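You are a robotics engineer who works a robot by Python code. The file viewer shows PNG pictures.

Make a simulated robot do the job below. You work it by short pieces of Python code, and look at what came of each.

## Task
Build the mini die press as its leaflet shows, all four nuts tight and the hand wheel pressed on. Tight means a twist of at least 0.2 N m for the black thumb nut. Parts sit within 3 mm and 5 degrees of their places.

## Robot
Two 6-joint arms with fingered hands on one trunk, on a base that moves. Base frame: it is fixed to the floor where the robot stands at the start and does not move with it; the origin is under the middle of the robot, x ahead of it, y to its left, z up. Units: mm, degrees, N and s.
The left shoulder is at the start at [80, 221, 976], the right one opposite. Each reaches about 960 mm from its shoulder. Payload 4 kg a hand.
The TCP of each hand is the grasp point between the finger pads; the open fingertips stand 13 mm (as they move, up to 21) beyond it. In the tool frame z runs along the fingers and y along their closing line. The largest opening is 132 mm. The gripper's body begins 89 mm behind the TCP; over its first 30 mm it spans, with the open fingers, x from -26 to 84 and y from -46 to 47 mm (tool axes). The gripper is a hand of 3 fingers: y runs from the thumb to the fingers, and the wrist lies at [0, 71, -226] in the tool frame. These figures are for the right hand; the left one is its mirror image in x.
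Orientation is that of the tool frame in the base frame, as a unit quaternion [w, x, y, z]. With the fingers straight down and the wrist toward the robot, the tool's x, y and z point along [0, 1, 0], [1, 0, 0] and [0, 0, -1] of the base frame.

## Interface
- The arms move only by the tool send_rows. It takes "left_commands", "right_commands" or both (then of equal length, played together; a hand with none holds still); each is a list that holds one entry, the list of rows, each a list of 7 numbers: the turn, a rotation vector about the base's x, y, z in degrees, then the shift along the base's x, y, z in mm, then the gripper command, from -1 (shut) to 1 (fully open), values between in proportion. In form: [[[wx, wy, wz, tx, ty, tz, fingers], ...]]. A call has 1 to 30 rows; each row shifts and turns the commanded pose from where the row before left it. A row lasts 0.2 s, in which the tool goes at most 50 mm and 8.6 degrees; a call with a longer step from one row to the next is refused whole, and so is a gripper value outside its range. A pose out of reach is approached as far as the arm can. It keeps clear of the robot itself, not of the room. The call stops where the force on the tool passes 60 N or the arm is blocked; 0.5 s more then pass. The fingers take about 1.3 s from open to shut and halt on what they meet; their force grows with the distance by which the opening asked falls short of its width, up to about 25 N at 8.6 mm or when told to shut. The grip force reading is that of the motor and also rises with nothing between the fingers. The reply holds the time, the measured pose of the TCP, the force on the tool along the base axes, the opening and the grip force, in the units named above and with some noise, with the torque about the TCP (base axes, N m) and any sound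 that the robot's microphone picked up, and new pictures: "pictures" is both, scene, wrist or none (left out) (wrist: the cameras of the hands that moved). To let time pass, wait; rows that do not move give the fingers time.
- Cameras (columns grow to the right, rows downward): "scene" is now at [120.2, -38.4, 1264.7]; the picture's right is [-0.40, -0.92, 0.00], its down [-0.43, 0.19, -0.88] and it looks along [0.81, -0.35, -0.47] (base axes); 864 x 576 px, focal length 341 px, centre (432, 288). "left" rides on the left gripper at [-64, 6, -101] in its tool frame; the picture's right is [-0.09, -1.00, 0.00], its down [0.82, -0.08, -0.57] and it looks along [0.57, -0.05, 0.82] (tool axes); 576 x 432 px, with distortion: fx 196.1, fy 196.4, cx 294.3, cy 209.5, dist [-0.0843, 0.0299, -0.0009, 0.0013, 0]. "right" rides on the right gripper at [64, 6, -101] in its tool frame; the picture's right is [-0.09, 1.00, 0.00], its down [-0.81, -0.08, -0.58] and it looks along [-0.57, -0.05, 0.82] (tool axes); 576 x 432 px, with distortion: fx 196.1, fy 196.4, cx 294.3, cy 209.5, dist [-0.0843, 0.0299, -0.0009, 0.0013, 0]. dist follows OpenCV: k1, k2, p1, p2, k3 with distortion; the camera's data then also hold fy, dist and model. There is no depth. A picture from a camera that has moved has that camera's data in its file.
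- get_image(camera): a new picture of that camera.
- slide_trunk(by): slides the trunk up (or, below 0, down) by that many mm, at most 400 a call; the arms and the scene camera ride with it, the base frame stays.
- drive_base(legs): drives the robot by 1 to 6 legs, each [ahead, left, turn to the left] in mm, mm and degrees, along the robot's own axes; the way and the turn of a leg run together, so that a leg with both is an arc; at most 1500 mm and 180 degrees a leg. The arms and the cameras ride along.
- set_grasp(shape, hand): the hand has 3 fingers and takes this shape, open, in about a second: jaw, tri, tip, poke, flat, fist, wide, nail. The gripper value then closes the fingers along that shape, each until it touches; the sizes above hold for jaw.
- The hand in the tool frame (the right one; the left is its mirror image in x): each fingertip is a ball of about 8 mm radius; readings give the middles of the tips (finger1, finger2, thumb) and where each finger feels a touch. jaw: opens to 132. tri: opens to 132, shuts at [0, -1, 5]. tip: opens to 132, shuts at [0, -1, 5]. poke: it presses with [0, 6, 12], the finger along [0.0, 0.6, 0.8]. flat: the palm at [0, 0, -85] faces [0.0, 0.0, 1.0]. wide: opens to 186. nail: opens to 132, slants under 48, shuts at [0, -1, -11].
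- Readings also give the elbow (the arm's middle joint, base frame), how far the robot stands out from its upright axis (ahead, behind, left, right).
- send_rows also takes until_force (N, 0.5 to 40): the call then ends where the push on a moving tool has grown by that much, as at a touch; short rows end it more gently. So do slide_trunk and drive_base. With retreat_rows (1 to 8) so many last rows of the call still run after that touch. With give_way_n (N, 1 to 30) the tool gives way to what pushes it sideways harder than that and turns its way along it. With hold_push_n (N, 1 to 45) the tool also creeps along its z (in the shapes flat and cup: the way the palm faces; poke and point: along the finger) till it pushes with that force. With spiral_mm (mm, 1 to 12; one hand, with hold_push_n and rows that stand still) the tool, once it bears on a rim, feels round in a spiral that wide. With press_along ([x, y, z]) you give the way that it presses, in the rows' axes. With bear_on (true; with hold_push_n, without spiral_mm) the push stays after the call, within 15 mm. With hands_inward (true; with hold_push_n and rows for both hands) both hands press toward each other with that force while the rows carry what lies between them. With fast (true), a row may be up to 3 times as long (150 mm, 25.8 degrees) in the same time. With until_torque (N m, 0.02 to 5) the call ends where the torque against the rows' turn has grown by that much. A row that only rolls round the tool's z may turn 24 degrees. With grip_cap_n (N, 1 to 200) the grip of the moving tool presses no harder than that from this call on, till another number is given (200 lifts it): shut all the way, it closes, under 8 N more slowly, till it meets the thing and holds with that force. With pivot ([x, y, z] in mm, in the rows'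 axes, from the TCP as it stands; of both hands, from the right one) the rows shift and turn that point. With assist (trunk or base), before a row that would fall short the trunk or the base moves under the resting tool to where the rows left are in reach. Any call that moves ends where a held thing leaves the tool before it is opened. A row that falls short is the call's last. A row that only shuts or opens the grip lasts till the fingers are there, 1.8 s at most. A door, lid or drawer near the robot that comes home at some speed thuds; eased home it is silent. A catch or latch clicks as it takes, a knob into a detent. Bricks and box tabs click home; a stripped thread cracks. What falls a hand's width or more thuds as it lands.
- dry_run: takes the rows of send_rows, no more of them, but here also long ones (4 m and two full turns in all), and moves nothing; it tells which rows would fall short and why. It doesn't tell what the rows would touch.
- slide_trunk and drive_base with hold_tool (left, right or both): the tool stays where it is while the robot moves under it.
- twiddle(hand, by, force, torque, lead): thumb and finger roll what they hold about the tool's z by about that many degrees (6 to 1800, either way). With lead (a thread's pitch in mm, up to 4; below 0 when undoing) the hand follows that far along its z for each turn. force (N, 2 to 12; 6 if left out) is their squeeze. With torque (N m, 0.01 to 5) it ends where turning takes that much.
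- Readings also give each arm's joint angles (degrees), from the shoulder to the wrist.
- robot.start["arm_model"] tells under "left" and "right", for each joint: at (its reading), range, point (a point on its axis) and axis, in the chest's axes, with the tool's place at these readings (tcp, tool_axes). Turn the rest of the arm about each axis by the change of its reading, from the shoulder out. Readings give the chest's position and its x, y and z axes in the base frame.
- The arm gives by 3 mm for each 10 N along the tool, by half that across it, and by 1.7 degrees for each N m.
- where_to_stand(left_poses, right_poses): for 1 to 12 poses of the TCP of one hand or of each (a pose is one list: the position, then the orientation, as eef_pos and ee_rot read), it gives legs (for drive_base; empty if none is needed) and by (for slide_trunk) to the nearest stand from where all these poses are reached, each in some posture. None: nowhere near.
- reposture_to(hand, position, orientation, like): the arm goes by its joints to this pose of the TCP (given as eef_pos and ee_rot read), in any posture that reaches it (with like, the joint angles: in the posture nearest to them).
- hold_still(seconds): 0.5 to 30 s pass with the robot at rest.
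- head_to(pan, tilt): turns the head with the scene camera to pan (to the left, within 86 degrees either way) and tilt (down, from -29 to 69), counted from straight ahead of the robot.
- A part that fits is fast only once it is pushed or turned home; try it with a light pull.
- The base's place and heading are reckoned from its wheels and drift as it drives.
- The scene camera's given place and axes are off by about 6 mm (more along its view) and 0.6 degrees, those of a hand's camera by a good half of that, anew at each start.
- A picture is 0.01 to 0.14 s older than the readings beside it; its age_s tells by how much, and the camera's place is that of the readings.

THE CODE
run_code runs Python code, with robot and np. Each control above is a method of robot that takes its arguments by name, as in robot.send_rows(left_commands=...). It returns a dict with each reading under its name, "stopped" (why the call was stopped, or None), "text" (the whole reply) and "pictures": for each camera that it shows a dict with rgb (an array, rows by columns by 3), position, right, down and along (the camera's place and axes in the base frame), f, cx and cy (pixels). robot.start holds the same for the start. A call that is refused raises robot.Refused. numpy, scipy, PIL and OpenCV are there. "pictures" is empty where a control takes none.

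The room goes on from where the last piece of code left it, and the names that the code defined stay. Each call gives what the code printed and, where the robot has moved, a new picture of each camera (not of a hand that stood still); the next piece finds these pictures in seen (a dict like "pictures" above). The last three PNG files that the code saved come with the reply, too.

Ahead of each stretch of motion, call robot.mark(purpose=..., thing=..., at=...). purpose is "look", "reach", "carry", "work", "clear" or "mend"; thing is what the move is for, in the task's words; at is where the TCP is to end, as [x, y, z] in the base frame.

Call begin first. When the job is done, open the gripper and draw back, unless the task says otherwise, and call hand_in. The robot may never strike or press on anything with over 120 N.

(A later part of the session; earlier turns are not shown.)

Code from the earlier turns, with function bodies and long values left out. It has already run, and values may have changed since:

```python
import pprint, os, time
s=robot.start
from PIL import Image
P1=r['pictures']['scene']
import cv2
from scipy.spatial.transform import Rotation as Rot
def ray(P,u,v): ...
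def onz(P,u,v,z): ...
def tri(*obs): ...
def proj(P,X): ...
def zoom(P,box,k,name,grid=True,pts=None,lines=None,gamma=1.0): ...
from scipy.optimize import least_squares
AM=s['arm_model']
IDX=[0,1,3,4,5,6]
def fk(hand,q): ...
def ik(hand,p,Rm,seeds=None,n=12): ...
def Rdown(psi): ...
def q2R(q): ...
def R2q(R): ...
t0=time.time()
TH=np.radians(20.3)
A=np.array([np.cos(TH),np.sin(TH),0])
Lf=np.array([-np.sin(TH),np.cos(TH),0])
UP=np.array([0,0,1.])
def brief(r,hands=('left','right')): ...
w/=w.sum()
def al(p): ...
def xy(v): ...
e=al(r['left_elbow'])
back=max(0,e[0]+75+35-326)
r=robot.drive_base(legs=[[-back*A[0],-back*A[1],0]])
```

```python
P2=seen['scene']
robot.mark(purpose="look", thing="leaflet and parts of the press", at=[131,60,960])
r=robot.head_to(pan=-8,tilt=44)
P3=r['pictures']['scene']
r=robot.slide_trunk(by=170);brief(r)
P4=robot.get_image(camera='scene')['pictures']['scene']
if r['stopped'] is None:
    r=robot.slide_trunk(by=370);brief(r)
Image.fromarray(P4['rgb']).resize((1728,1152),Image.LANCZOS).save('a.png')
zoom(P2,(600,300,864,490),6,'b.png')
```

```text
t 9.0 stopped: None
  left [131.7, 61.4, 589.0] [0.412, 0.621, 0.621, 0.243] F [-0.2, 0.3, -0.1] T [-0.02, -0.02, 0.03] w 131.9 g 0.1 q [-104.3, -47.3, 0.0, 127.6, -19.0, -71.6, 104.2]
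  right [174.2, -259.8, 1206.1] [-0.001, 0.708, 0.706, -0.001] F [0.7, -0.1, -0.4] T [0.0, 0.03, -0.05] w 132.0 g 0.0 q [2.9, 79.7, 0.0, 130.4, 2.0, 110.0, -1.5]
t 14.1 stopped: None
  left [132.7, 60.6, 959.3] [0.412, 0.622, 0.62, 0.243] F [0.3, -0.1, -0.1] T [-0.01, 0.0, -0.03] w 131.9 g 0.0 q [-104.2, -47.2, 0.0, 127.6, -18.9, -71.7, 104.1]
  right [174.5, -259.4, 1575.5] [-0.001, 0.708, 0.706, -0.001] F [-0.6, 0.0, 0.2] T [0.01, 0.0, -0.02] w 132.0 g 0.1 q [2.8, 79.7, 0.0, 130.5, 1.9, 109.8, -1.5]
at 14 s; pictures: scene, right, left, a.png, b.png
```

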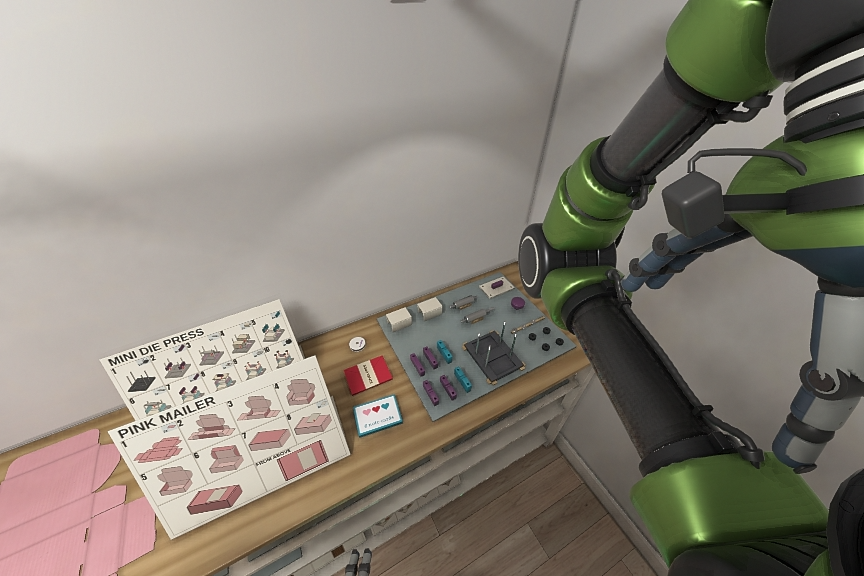

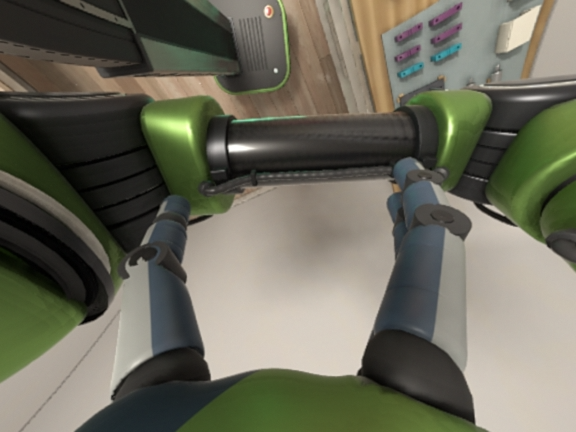

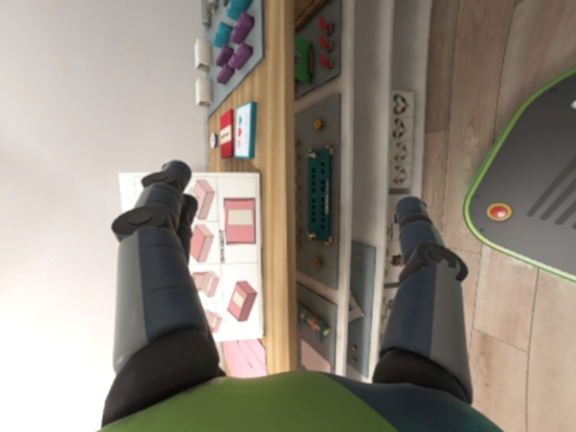

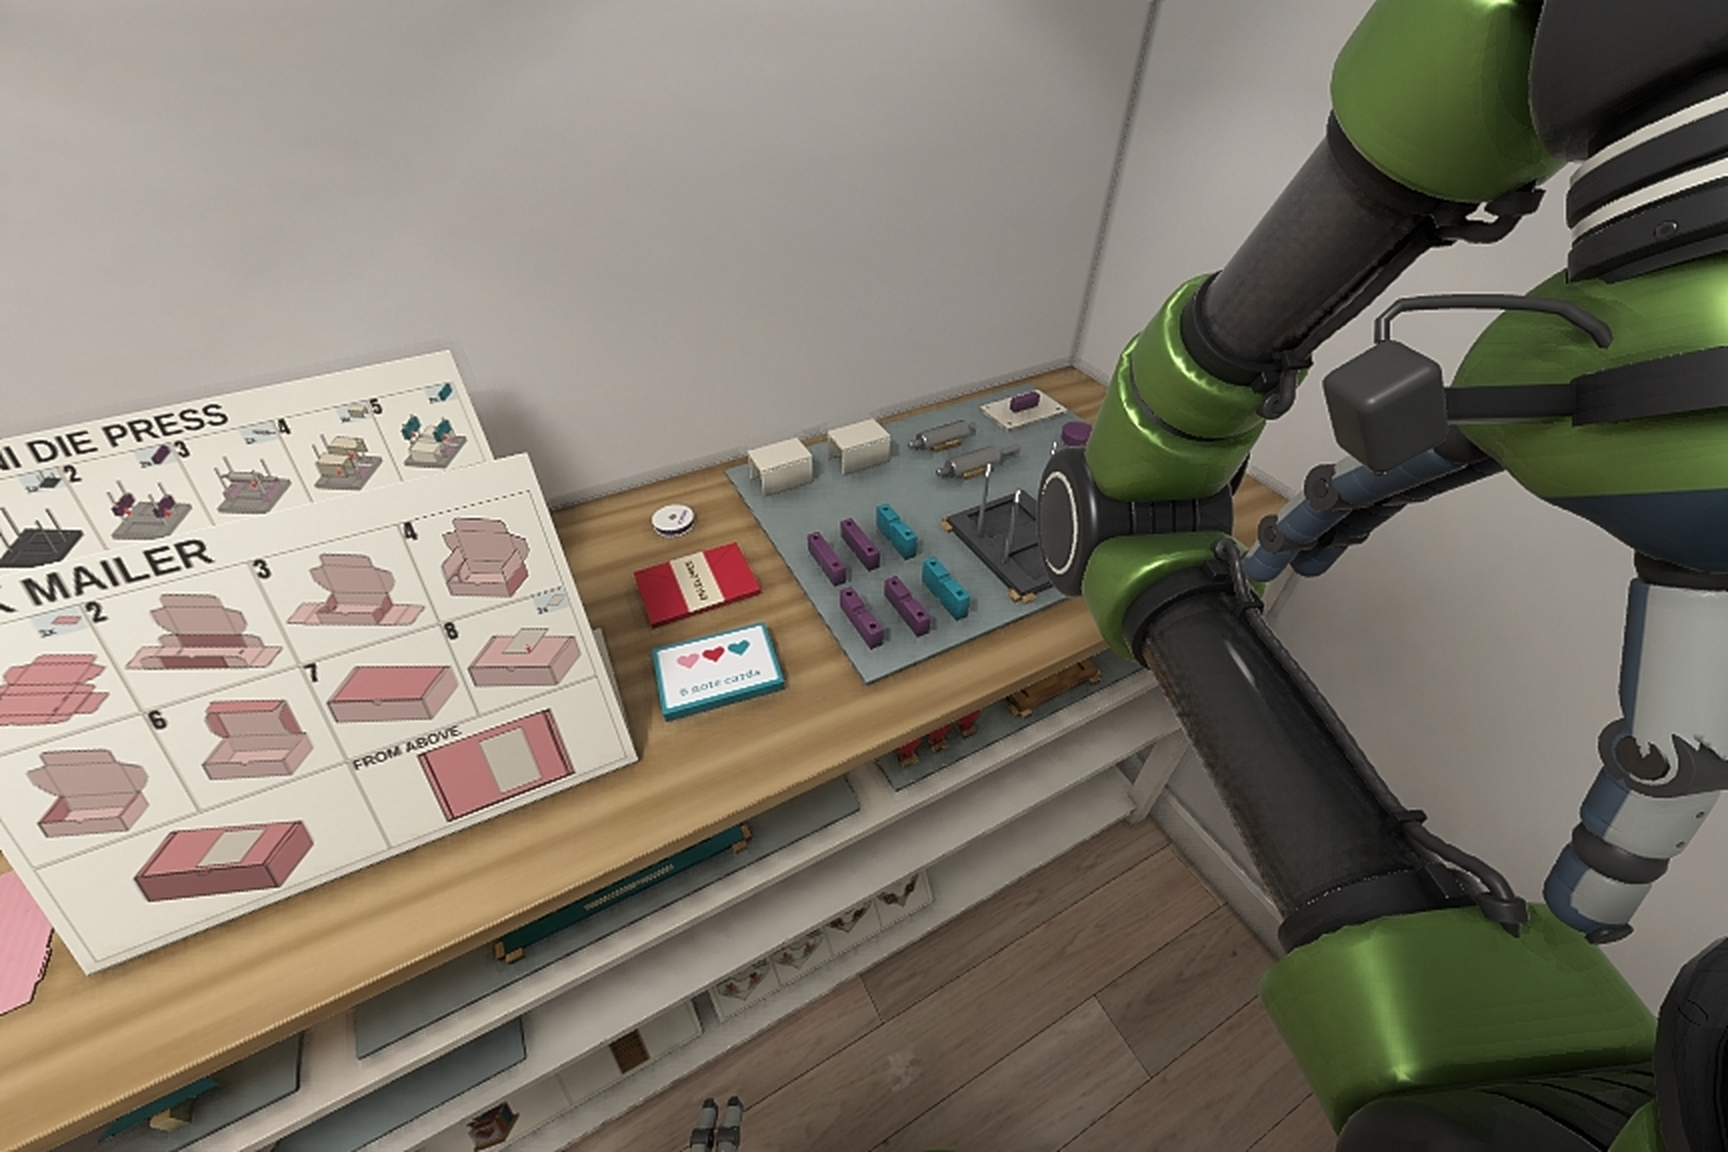

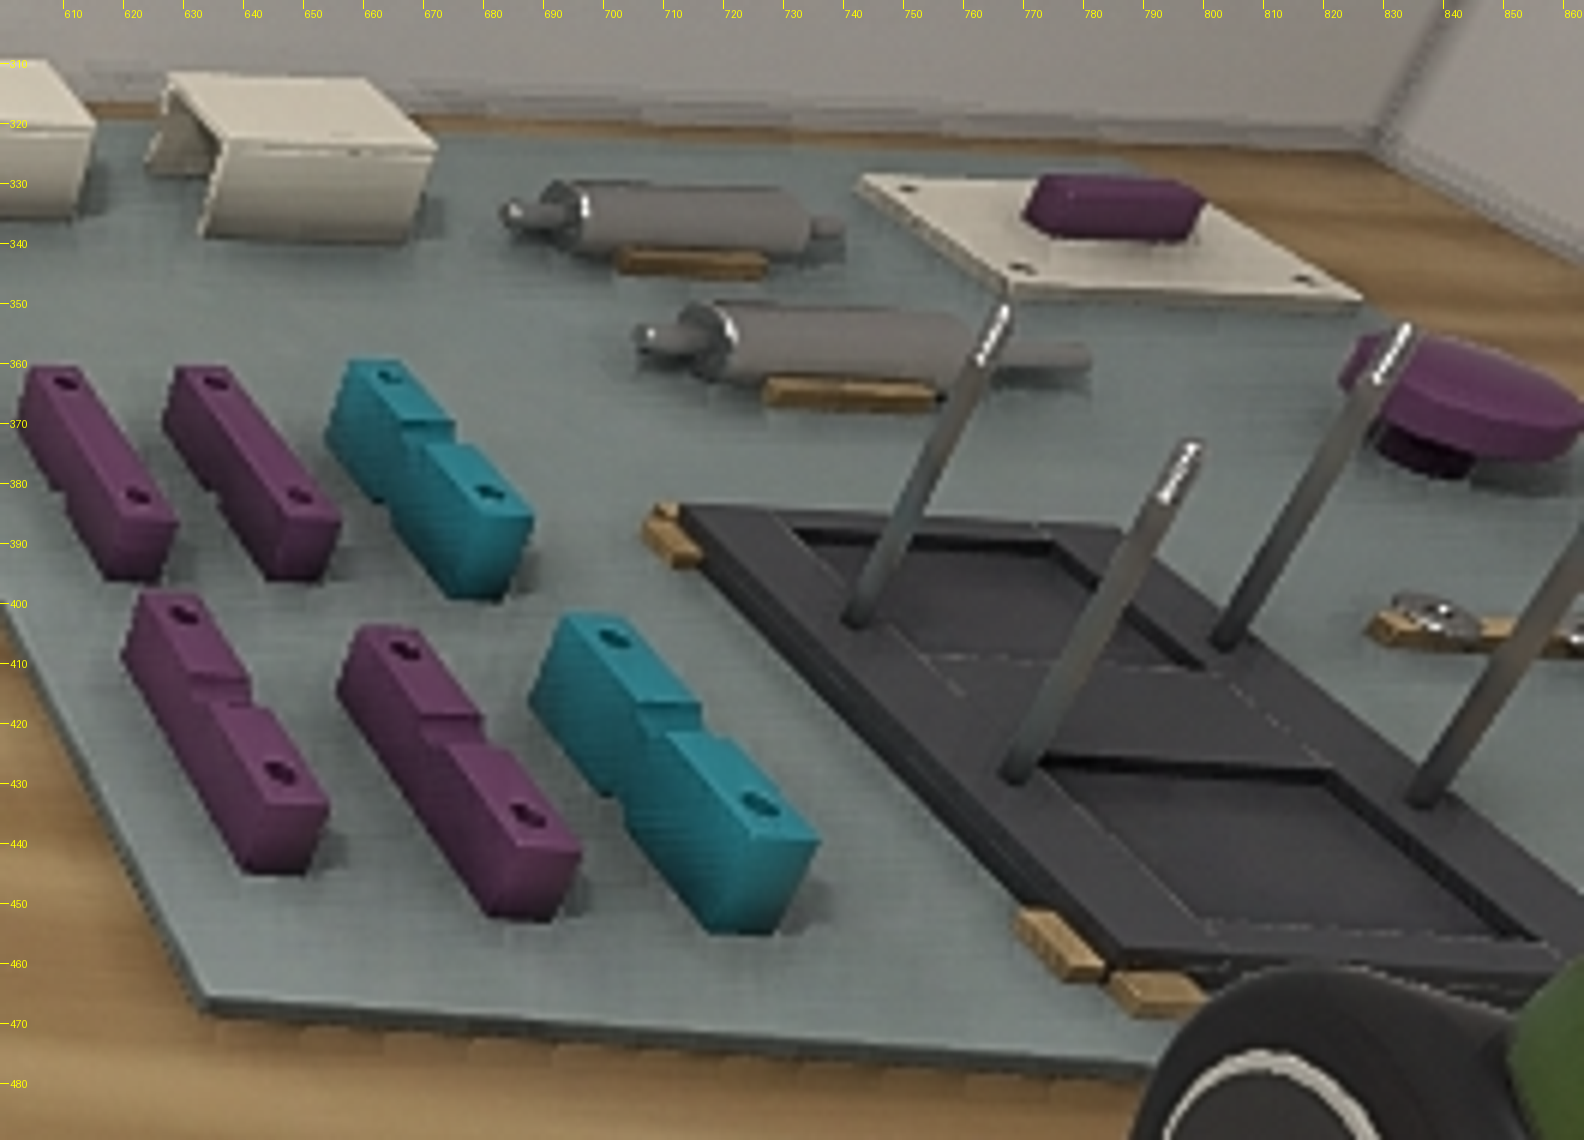

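```python
P5=seen['scene']
zoom(P5,(90,290,360,470),6,'a.png')
zoom(P5,(370,265,590,430),7,'b.png')
for n,o in dict(dieTR=[(P1,456.5,229),(P5,280,299.5),(P4,225.5,175.5)],dieTL=[(P1,262,226),(P5,100,358)],mailTR=[(P1,482,272),(P5,315,356),(P4,263,226.5)],mailTL=[(P1,213,261),(P5,108,431)],mailBR=[(P1,473,490),(P5,350,454)],matLF=[(P1,663,524),(P5,433.5,420),(P2,634,465)],matLB=[(P1,567,334),(P5,377,318)]).items():
    X,e=tri(*o);print(n,al(X),e)
```

```text
dieTR [ 823.     6.5 1082.4] [3.8, 2.6, 1.3]
dieTL [ 836.1  434.4 1075.3] [1.5, 1.5]
mailTR [ 581.8  -32.6 1086.6] [5.1, 3.4, 1.7]
mailTL [ 610.6  392.5 1077.5] [2.7, 2.7]
mailBR [428.6 -28.  837.1] [5.3, 5.3]
matLF [ 407.  -263.9  831.9] [1.8, 2.7, 1.5]
matLB [ 850.4 -267.9  822.3] [2.9, 2.9]
at 14 s; pictures: a.png, b.png
```

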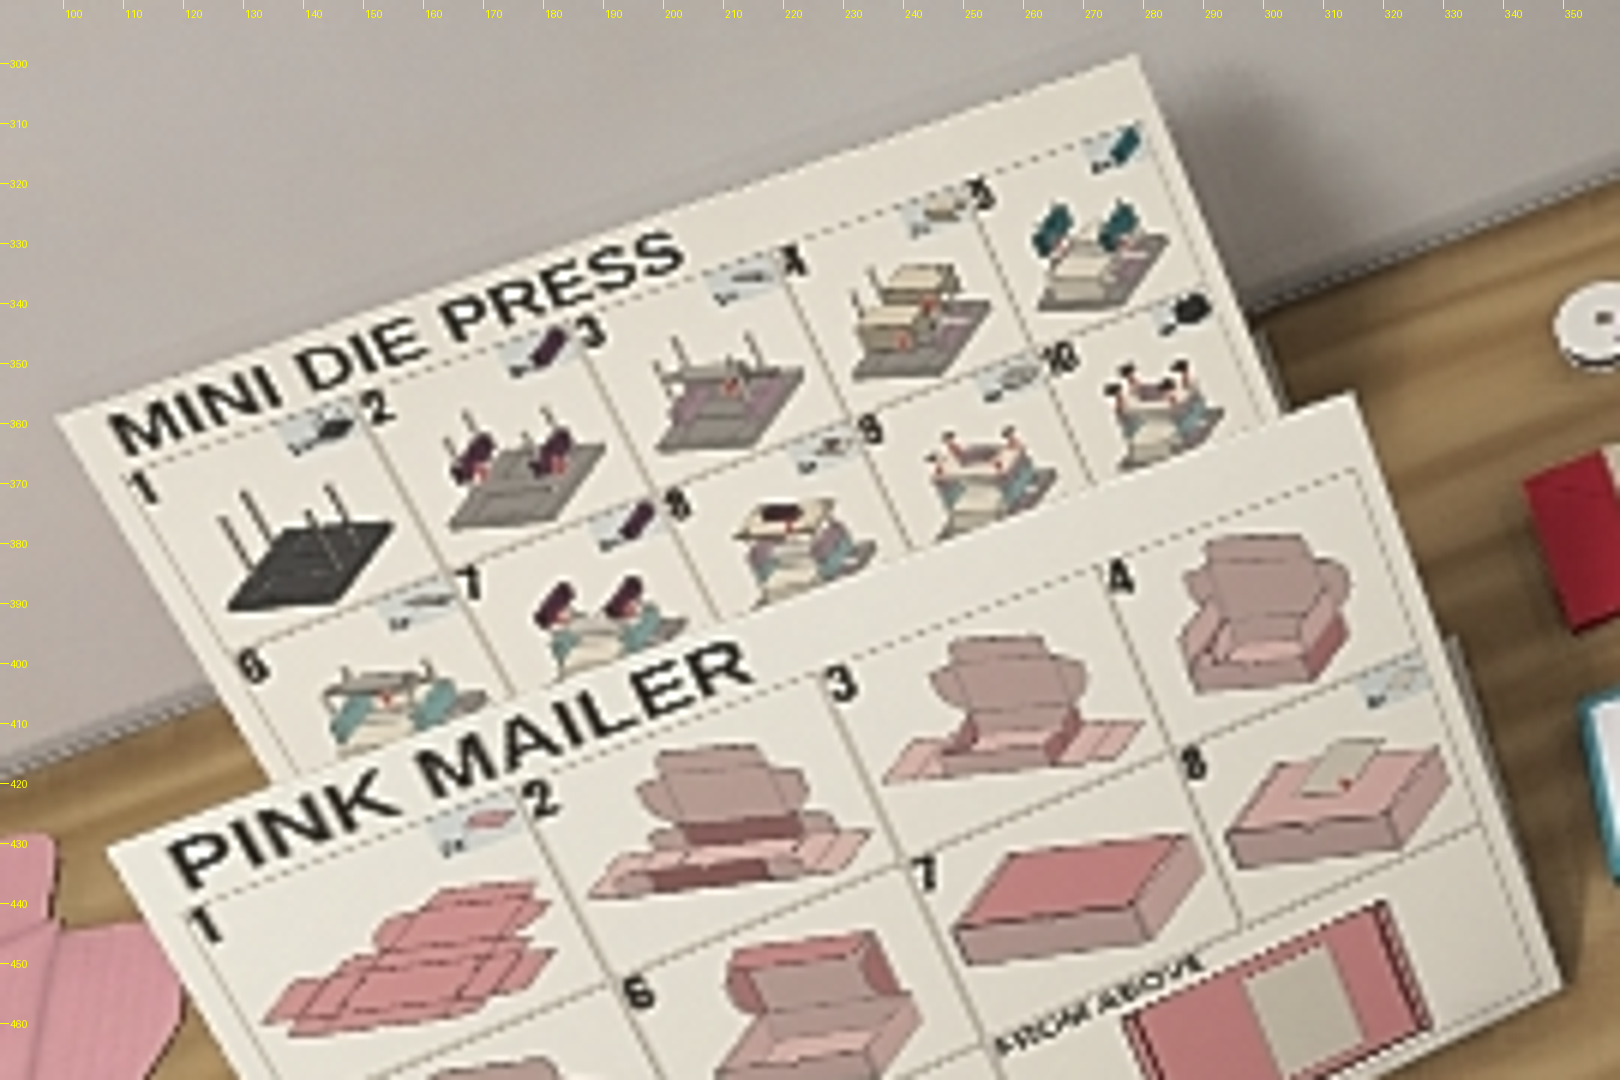

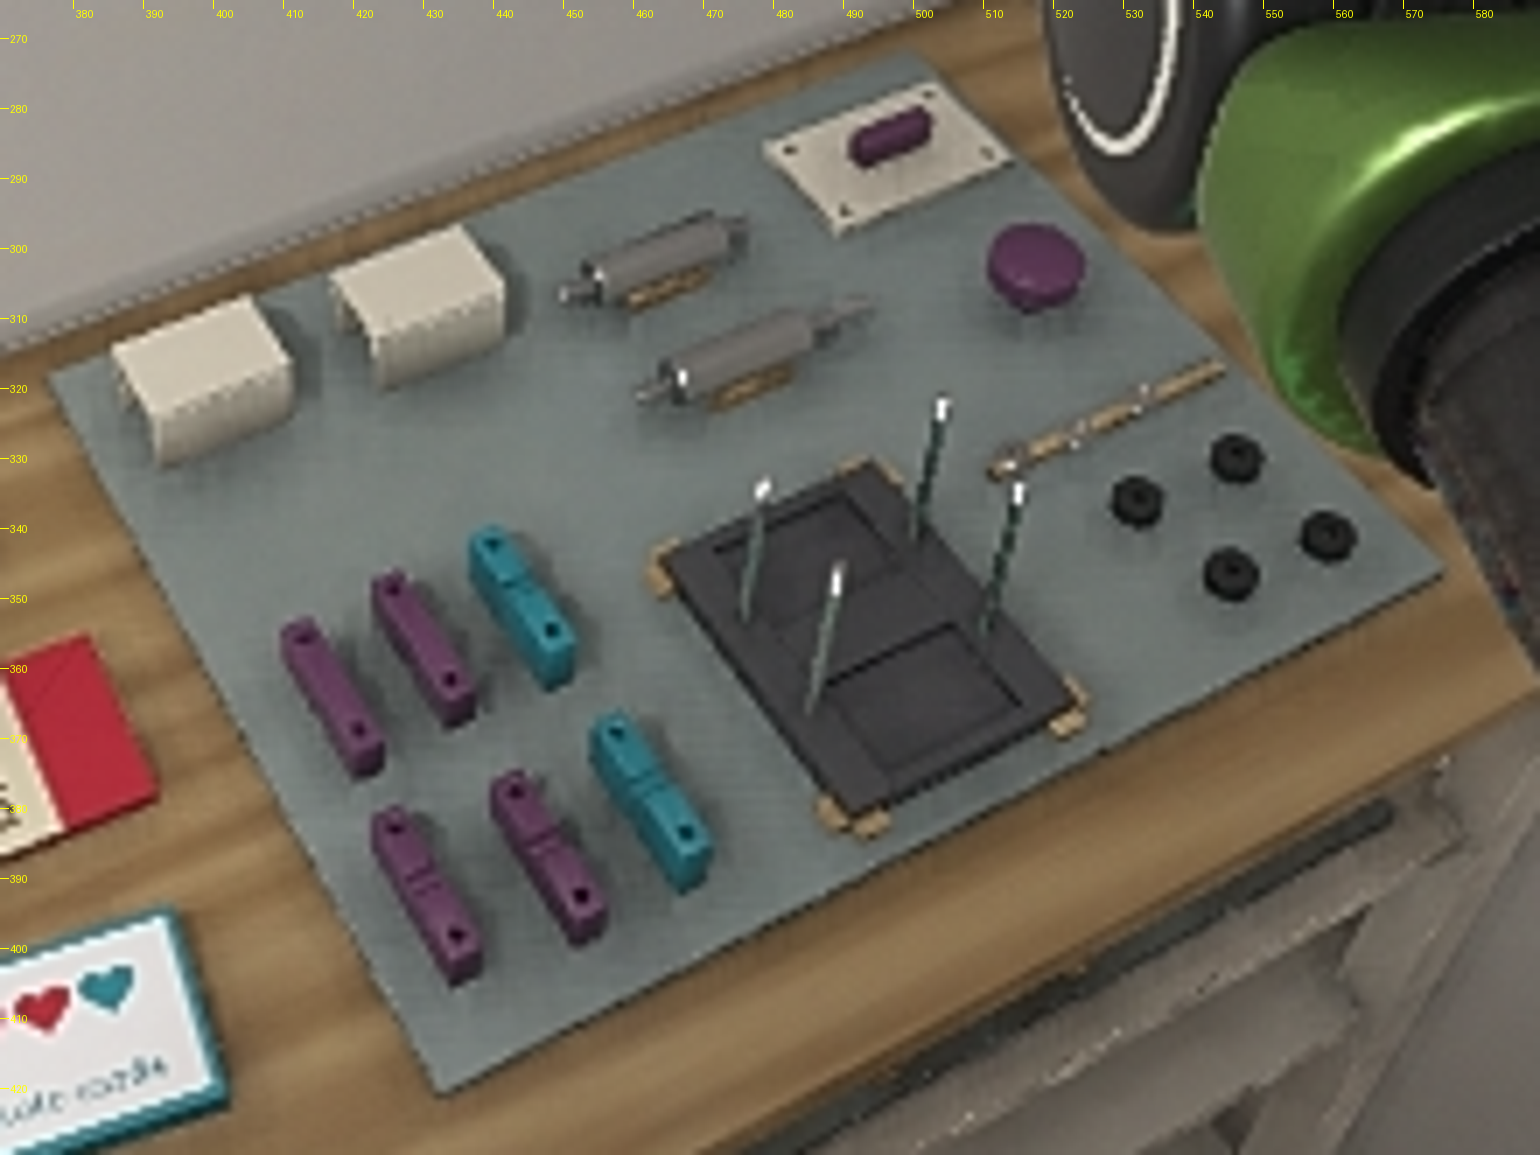

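```python
from scipy.spatial.transform import Slerp
from scipy.interpolate import PchipInterpolator
TB=np.stack([A,Lf,UP],1)
def Rt(psi,tilt=None):
    R_=Rdown(psi)
    if tilt is not None: R_=Rot.from_rotvec(np.radians(tilt)).as_matrix()@R_
    return TB@R_
def fkJ(hand,q):
    m=AM[hand];R=np.eye(3);t=np.zeros(3);ps=[];axs=[]
    for i in IDX:
        p=np.array(m['point'][i]);ax=np.array(m['axis'][i]);ax=ax/np.linalg.norm(ax)
        ps.append(R@p+t);axs.append(R@ax)
        Ri=cv2.Rodrigues(ax*np.radians(q[i]-m['at'][i]))[0]
        t=R@(p-Ri@p)+t;R=R@Ri
    tcp=R@np.array(m['tcp'])+t
    J=np.array([np.r_[np.cross(a,tcp-p),200*a] for a,p in zip(axs,ps)]).T
    return tcp,R@np.array(m['tool_axes']).T,J,ps
def ikn(hand,p,Rm,q0,it=40):
    q=np.array(q0,float)
    for _ in range(it):
        a,b,J,ps=fkJ(hand,q)
        e=np.r_[p-a,200*Rot.from_matrix(Rm@b.T).as_rotvec()]
        if np.linalg.norm(e)<0.3:break
        dq=np.linalg.solve(J.T@J+25*np.eye(6),J.T@e)
        dq*=min(1,0.35/np.abs(dq).max());q[IDX]+=np.degrees(dq)
    return q,np.linalg.norm(e),ps
def margin(hand,q):
    return min(min(q[i]-AM[hand]['range'][i][0],AM[hand]['range'][i][1]-q[i]) for i in IDX)
def chest(r): return np.array(r['chest position']),np.array(r['chest axes']).T
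def allik(hand,p,Rm,C):
    c,Rc=C;out=[]
    for j5 in(-140,-40,40,140):
        for j6 in(-70,70):
            q,e,ps=ikn(hand,Rc.T@(p-c),Rc.T@Rm,[0,15,0,85,j5,j6,0])
            q=(q+180)%360-180
            if e<1 and margin(hand,q)>0 and not any(np.abs(q-o).max()<3 for o in out): out.append(q)
    return out
def pose(r,h): return np.array(r[h+'_eef_pos']),q2R(r[h+'_ee_rot'])
def mkpath(p0,R0_,wps,step=42,rstep=7.6,ease=True):
    """wps: list of (p,R). smooth path through them; returns list of poses"""
    P=[np.array(p0,float)]+[np.array(w[0],float) for w in wps];Rs=Rot.from_matrix([R0_]+[w[1] for w in wps])
    d=[max(np.linalg.norm(P[i+1]-P[i])/step,np.degrees((Rs[i+1]*Rs[i].inv()).magnitude())/rstep,1e-3) for i in range(len(wps))]
    T=np.r_[0,np.cumsum(d)]
    f=PchipInterpolator(T,np.array(P)) if len(wps)>1 else (lambda t:P[0]+np.outer(t/T[-1],P[1]-P[0]))
    sl=Slerp(T,Rs)
    tt=np.linspace(0,T[-1],400);pp=f(tt);rr=sl(tt)
    ds=np.maximum(np.linalg.norm(np.diff(pp,axis=0),axis=1)/step,np.degrees((rr[1:]*rr[:-1].inv()).magnitude())/rstep)+1e-9
    S=np.r_[0,np.cumsum(ds)]
    n=int(np.ceil(S[-1]+(1 if ease and S[-1]>1 else 0)));w=np.ones(max(n,1))
    if ease and n>2: w[0]=w[-1]=0.5
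    ss=np.cumsum(w)/w.sum()*S[-1];t=np.clip(np.interp(ss,S,tt),0,T[-1])
    return list(zip(f(t),sl(t).as_matrix()))
def torows(p0,R0_,path,g):
    rows=[];p=np.array(p0,float);R_=R0_
    gs=np.full(len(path),g) if np.isscalar(g) else g
    for (pi,Ri),gi in zip(path,gs):
        rows.append([float(x) for x in np.r_[np.degrees(Rot.from_matrix(Ri@R_.T).as_rotvec()),pi-p,gi]]);p=pi;R_=Ri
    return rows
def check(hand,r,path,show=3):
    c,Rc=chest(r);q=np.array(r[hand+'_joint angles']);mm=999;mj=0
    for i,(p,R_) in enumerate(path):
        qn,e,ps=ikn(hand,Rc.T@(p-c),Rc.T@R_,q);mj=max(mj,np.abs(qn-q).max());q=qn;mm=min(mm,margin(hand,q))
        if show and (i%show==0 or i==len(path)-1) or e>1: print(i,'tcp',al(p).round(),'q',q[IDX].round(),'elb',al(Rc@ps[2]+c).round(),'wr',al(Rc@ps[4]+c).round(),'e%.0f'%e)
    print('rows',len(path),'min margin %.0f max joint step %.0f'%(mm,mj));return q
Rl=Rt(-90,[0,-28,0]);print(TB.T@Rl)
cam=np.array([628,215,1140.]);tcp=xy(cam)-Rl@np.array([-64,6,-101]);print(al(tcp))
print(allik('left',tcp,Rl,chest(r)))
p0,R0_=pose(r,'left')
Rmid=Slerp([0,1],Rot.from_matrix([R0_,Rl]))([0.55]).as_matrix()[0]
path=mkpath(p0,R0_,[(xy([380,110,1160]),Rmid),(xy([600,190,1200]),Rl),(tcp,Rl)])
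check('left',r,path,2)
print(robot.dry_run(left_commands=[torows(p0,R0_,path,1)])['text'])
```

```text
[[ 0.9  0.   0.5]
 [ 0.  -1.  -0. ]
 [ 0.5  0.  -0.9]]
[ 731.9  221.  1080.9]
[array([ 17.4,  29.2,   0. ,  79.3, -41.6, -84.5, -81.7]), array([ 17.4,  29.2,   0. ,  79.2, 138.4,  84.5,  98.3])]
0 tcp [157.  16. 976.] q [-94. -50. 132. -15. -71.  91.] elb [ 182.  417. 1245.] wr [  45.  114. 1160.] e0
2 tcp [ 208.   39. 1039.] q [-44. -53. 145.  -4. -82.  30.] elb [ -46.  426. 1259.] wr [ 104.  118. 1236.] e0
4 tcp [ 265.   64. 1094.] q [ -12.  -41.  153.   -5. -106.  -10.] elb [-112.  296. 1211.] wr [ 169.  120. 1303.] e0
6 tcp [ 331.   90. 1139.] q [   1.  -22.  154.  -15. -126.  -39.] elb [ -25.  215. 1155.] wr [ 238.  120. 1355.] e0
8 tcp [ 404.  120. 1167.] q [   6.   -5.  147.  -30. -132.  -65.] elb [  79.  178. 1140.] wr [ 313.  119. 1385.] e0
10 tcp [ 481.  149. 1186.] q [  10.    7.  136.  -39. -126.  -83.] elb [ 155.  164. 1149.] wr [ 386.  120. 1401.] e0
12 tcp [ 559.  177. 1198.] q [  12.   16.  124.  -44. -115.  -94.] elb [ 212.  158. 1167.] wr [ 458.  121. 1404.] e0
14 tcp [ 637.  200. 1189.] q [  14.   23.  109.  -44. -104.  -96.] elb [ 254.  159. 1186.] wr [ 531.  130. 1388.] e0
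16 tcp [ 696.  214. 1132.] q [ 16.  26.  93. -42. -93. -88.] elb [ 274.  165. 1198.] wr [ 590.  144. 1332.] e0
18 tcp [ 732.  221. 1081.] q [ 17.  29.  79. -42. -85. -82.] elb [ 290.  168. 1208.] wr [ 626.  150. 1280.] e0
rows 19 min margin -17 max joint step 31
left hand would fall short: row 4, 5, 6, 7, 8, 9, 10 (row 4: joint 3 at its end (1 is at the shoulder); short by 31.0 mm and 4.0 degrees; another posture of the arm reaches the last pose; with assist the robot looks for a place from which the rows are in reach)
left fingertips at the last pose, as now bent (base frame): [[625.0, 388.0, 1072.0], [645.0, 396.0, 1083.0], [583.0, 532.0, 1078.0]]
at 14 s; pictures: scene
```

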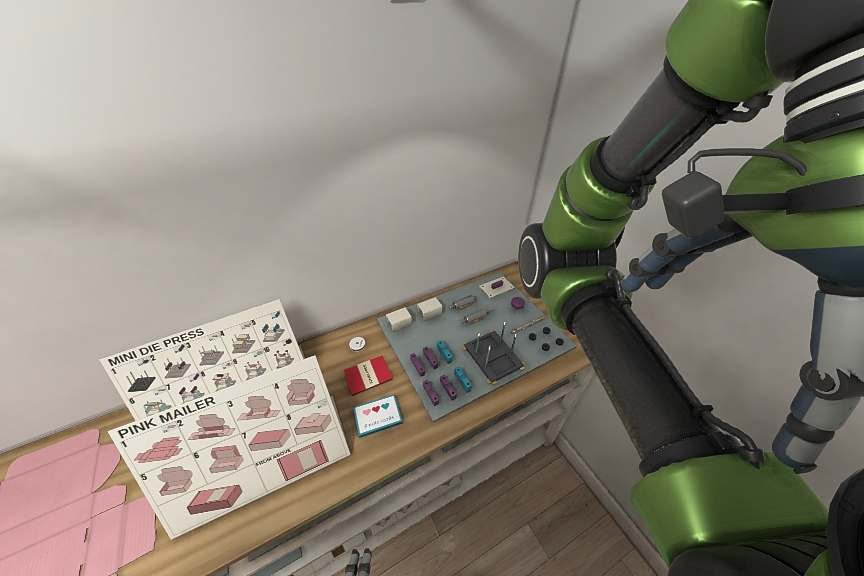

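```python
def handpts(hand,w=132):
    sx=1 if hand=='right' else -1
    h=w/2+9
    pts=[[12,h,5,10],[-12,h,5,10],[0,-h,4,10],[12,h*.8+8,-40,14],[-12,h*.8+8,-40,14],[0,-h*.8-8,-40,14],[64,6,-101,24],[0,0,-110,46],[0,35,-180,50],[0,71,-226,62]]
    pts=np.array(pts,float);pts[:,0]*=sx;return pts
def segd(p,a,b):
    t=np.clip((p-a)@(b-a)/((b-a)@(b-a)),0,1);return np.linalg.norm(p-a-t*(b-a))
def leafclear(hand,path):
    m=[999,999,999]
    for p,R_ in path:
        for x in handpts(hand):
            v=al(p+R_@x[:3]);az=v[[0,2]]
            m[0]=min(m[0],np.hypot(segd(az,np.array([428,832.]),np.array([595,1086.])),max(0,-35-v[1]))-x[3])
            m[1]=min(m[1],np.hypot(segd(az,np.array([665,832.]),np.array([823,1083.])),max(0,5-v[1]))-x[3])
            m[2]=min(m[2],segd(az,np.array([330,832.]),np.array([860,832.]))-x[3])
    return np.round(m)
Ra=Rot.from_matrix(Rt(-90,[0,-75,0]))
Rmid=Slerp([0,1],Rot.from_matrix([R0_,Ra.as_matrix()]))([0.6]).as_matrix()[0]
path=mkpath(p0,R0_,[(xy([410,70,1070]),Rmid),(xy([600,150,1190]),Rt(-85,[0,-55,0])),(xy([705,205,1170]),Rt(-90,[0,-35,0])),(tcp,Rl)])
check('left',r,path,2);print(leafclear('left',path))
```

```text
0 tcp [163.  13. 965.] q [-92. -48. 129. -16. -72.  89.] elb [ 169.  413. 1237.] wr [  44.  105. 1147.] e0
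2 tcp [233.  25. 990.] q [-56. -45. 133. -15. -82.  47.] elb [  20.  411. 1225.] wr [  98.   79. 1176.] e0
4 tcp [ 302.   40. 1018.] q [-38. -38. 134. -24. -92.  21.] elb [ -32.  351. 1199.] wr [ 149.   58. 1197.] e0
6 tcp [ 370.   58. 1050.] q [-27. -31. 133. -37. -96.   1.] elb [ -33.  296. 1175.] wr [ 198.   44. 1212.] e0
8 tcp [ 437.   79. 1087.] q [-17. -22. 132. -45. -95. -19.] elb [ -12.  244. 1156.] wr [ 256.   43. 1234.] e0
10 tcp [ 498.  103. 1137.] q [ -7. -12. 132. -48. -95. -41.] elb [  37.  198. 1142.] wr [ 317.   53. 1281.] e0
12 tcp [ 561.  132. 1181.] q [  1.  -1. 129. -51. -93. -59.] elb [ 103.  168. 1141.] wr [ 380.   69. 1319.] e0
14 tcp [ 634.  167. 1188.] q [  9.  11. 117. -48. -91. -74.] elb [ 181.  157. 1156.] wr [ 467.   97. 1339.] e0
16 tcp [ 702.  203. 1172.] q [ 15.  25.  99. -43. -92. -85.] elb [ 267.  161. 1193.] wr [ 570.  133. 1354.] e0
18 tcp [ 731.  220. 1101.] q [ 17.  29.  83. -42. -86. -83.] elb [ 289.  167. 1207.] wr [ 620.  149. 1298.] e0
19 tcp [ 732.  221. 1081.] q [ 17.  29.  79. -42. -85. -82.] elb [ 290.  168. 1208.] wr [ 626.  150. 1280.] e0
rows 20 min margin 13 max joint step 24
[ 39.  56. 127.]
at 14 s; pictures: none, as the robot has not moved
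```

```python
path=mkpath(p0,R0_,[(xy([405,70,1080]),Rmid),(xy([595,150,1200]),Rt(-85,[0,-55,0])),(xy([705,205,1180]),Rt(-90,[0,-35,0])),(tcp+[0,0,5],Rl)])
check('left',r,path,0);print(leafclear('left',path))
rows=torows(p0,R0_,path,1)
d=robot.dry_run(left_commands=[rows])['text'];print(d)
if d.startswith('every'):
    robot.mark(purpose="look", thing="leaflet of the mini die press", at=list(tcp))
    r=robot.send_rows(left_commands=[rows],pictures='wrist');brief(r,('left',))
    def shot(cam,n=4):
        Ps=[robot.get_image(camera=cam)['pictures'][cam] for _ in range(n)]
        P=dict(Ps[-1]);P['rgb']=np.clip(np.mean([p['rgb'].astype(float) for p in Ps],0)+.5,0,255).astype(np.uint8)
        for k in('position','right','down','along'):P[k]=np.mean([p[k] for p in Ps],0)
        return P
    LL=shot('left',6)
    Image.fromarray(LL['rgb']).rotate(180).resize((1728,1296),Image.LANCZOS).save('a.png')
```

```text
rows 20 min margin 11 max joint step 24
[ 44.  58. 135.]
every row is in reach
left fingertips at the last pose, as now bent (base frame): [[625.0, 388.0, 1077.0], [645.0, 396.0, 1088.0], [583.0, 532.0, 1083.0]]
t 19.4 stopped: None
  left [608.5, 460.0, 1086.5] [-0.042, 0.955, 0.169, 0.239] F [0.2, 1.0, -0.5] T [0.0, -0.02, -0.01] w 131.9 g 0.0 q [17.5, 28.8, 0.0, 81.3, -41.3, -85.4, -83.0]
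  > left joints allow a turn about the tool's z of: [80.0, -60.0]
at 19 s; pictures: scene, left, a.png
```

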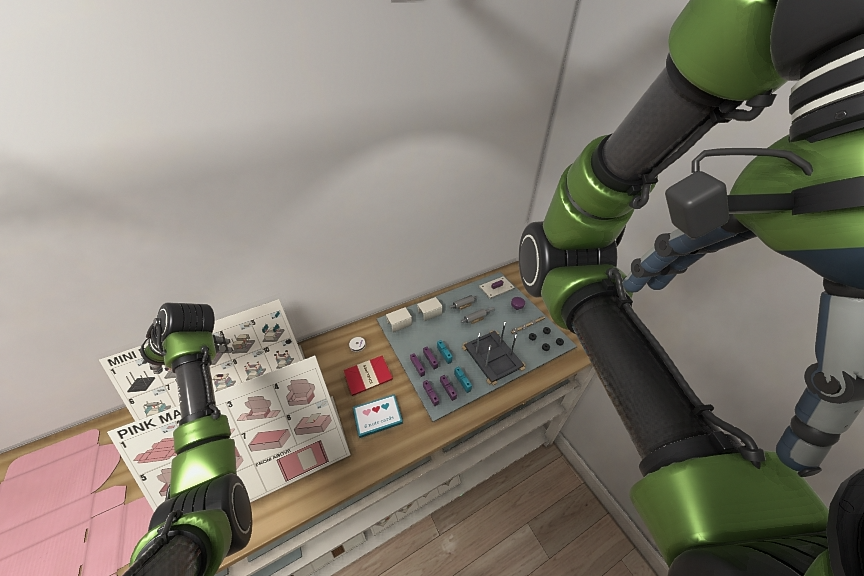

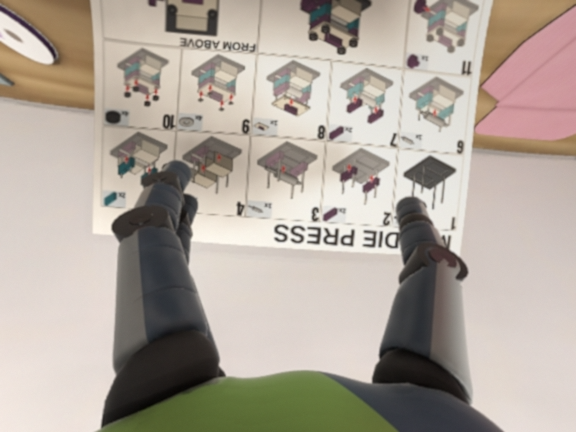

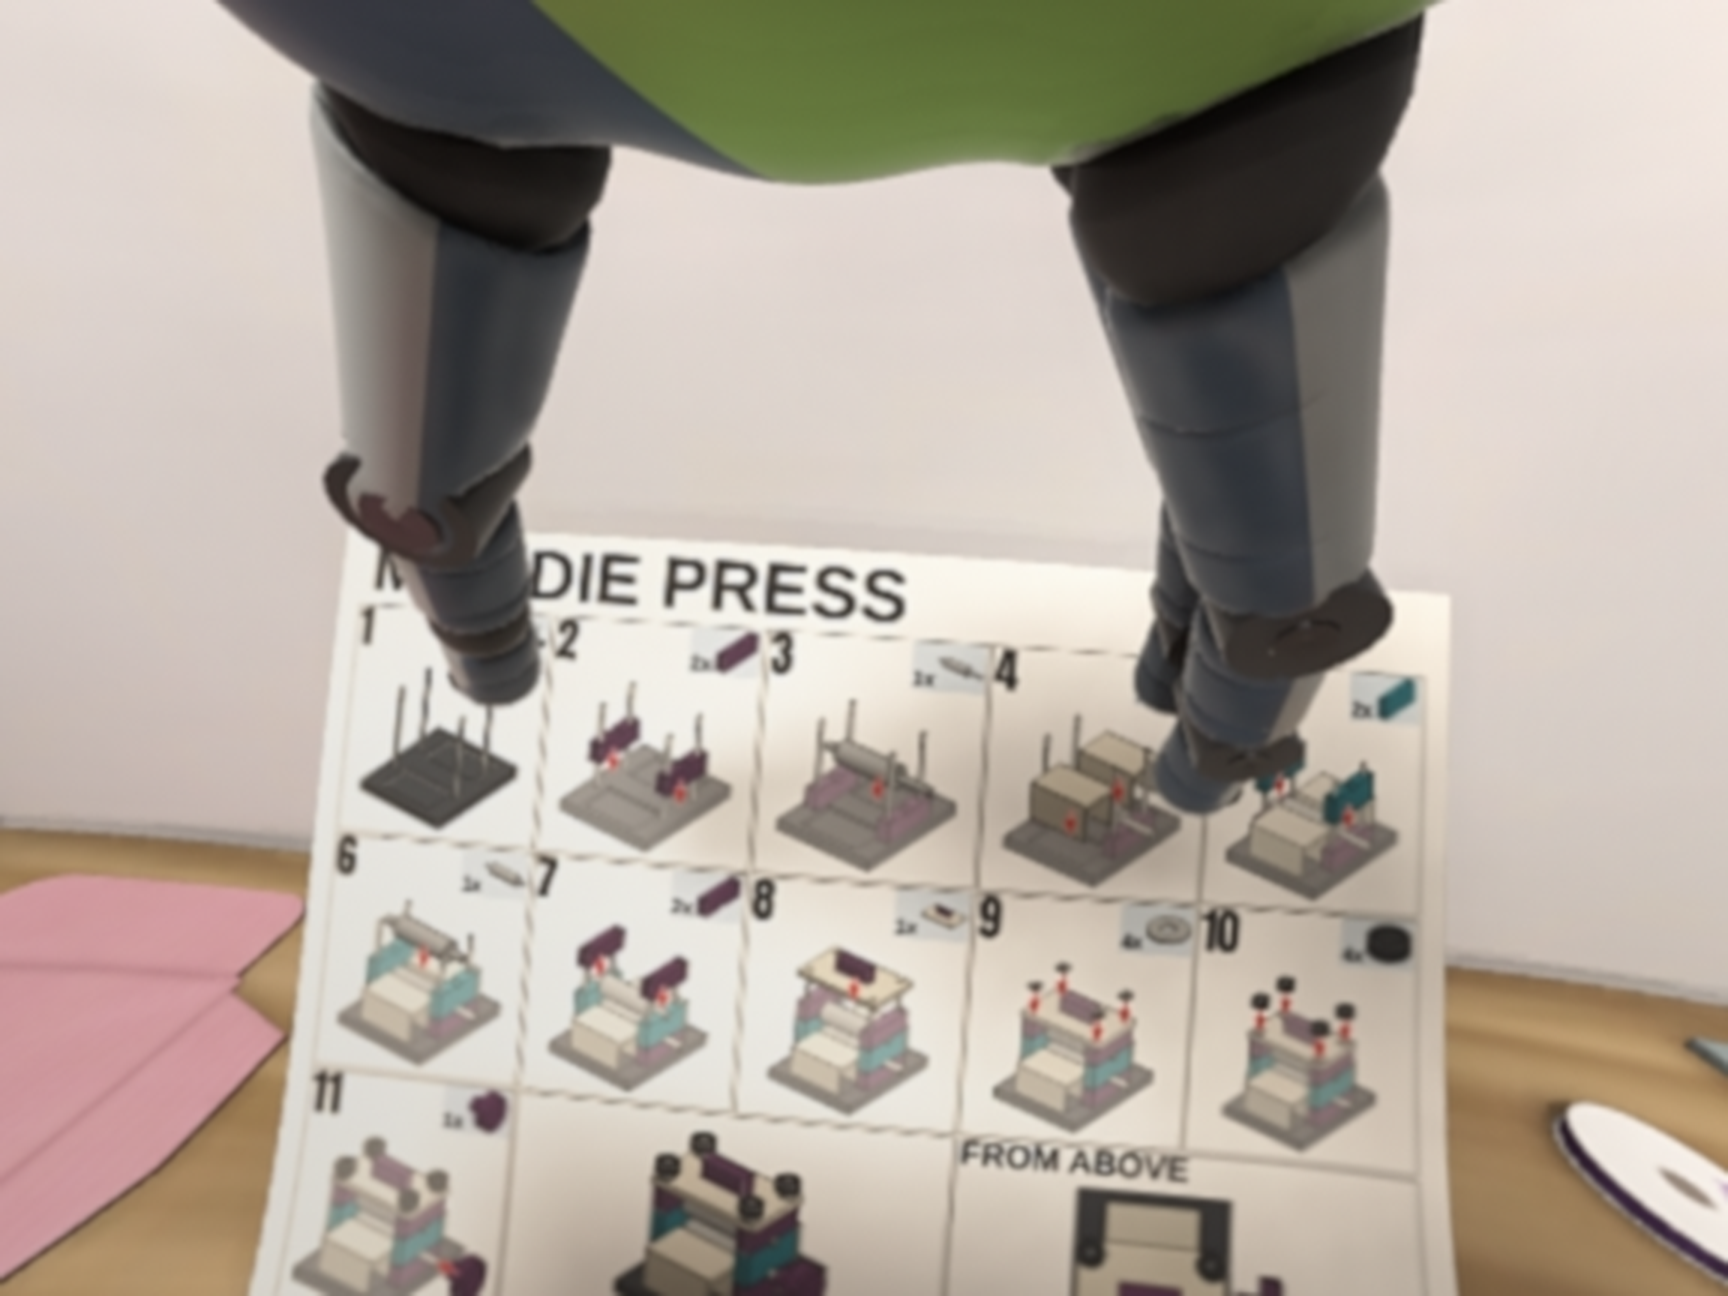

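```python
from PIL import ImageFilter
def sharp(rgb,sig=0.9,it=12):
    from scipy.ndimage import gaussian_filter as gf
    x=rgb.astype(float)+1;u=x.copy()
    for _ in range(it):
        u*=gf(x/gf(u,(sig,sig,0)),(sig,sig,0))
    return np.clip(u-1,0,255).astype(np.uint8)
im=Image.fromarray(sharp(LL['rgb'])).rotate(180)
im.crop((170,200,400,375)).resize((1610,1225),Image.BICUBIC).save('a.png')
im.crop((85,275,300,432)).resize((1505,1099),Image.BICUBIC).save('b.png')
im.crop((300,205,490,432)).resize((1140,1362),Image.BICUBIC).save('c.png')
```

```text
at 19 s; pictures: a.png, b.png, c.png
```

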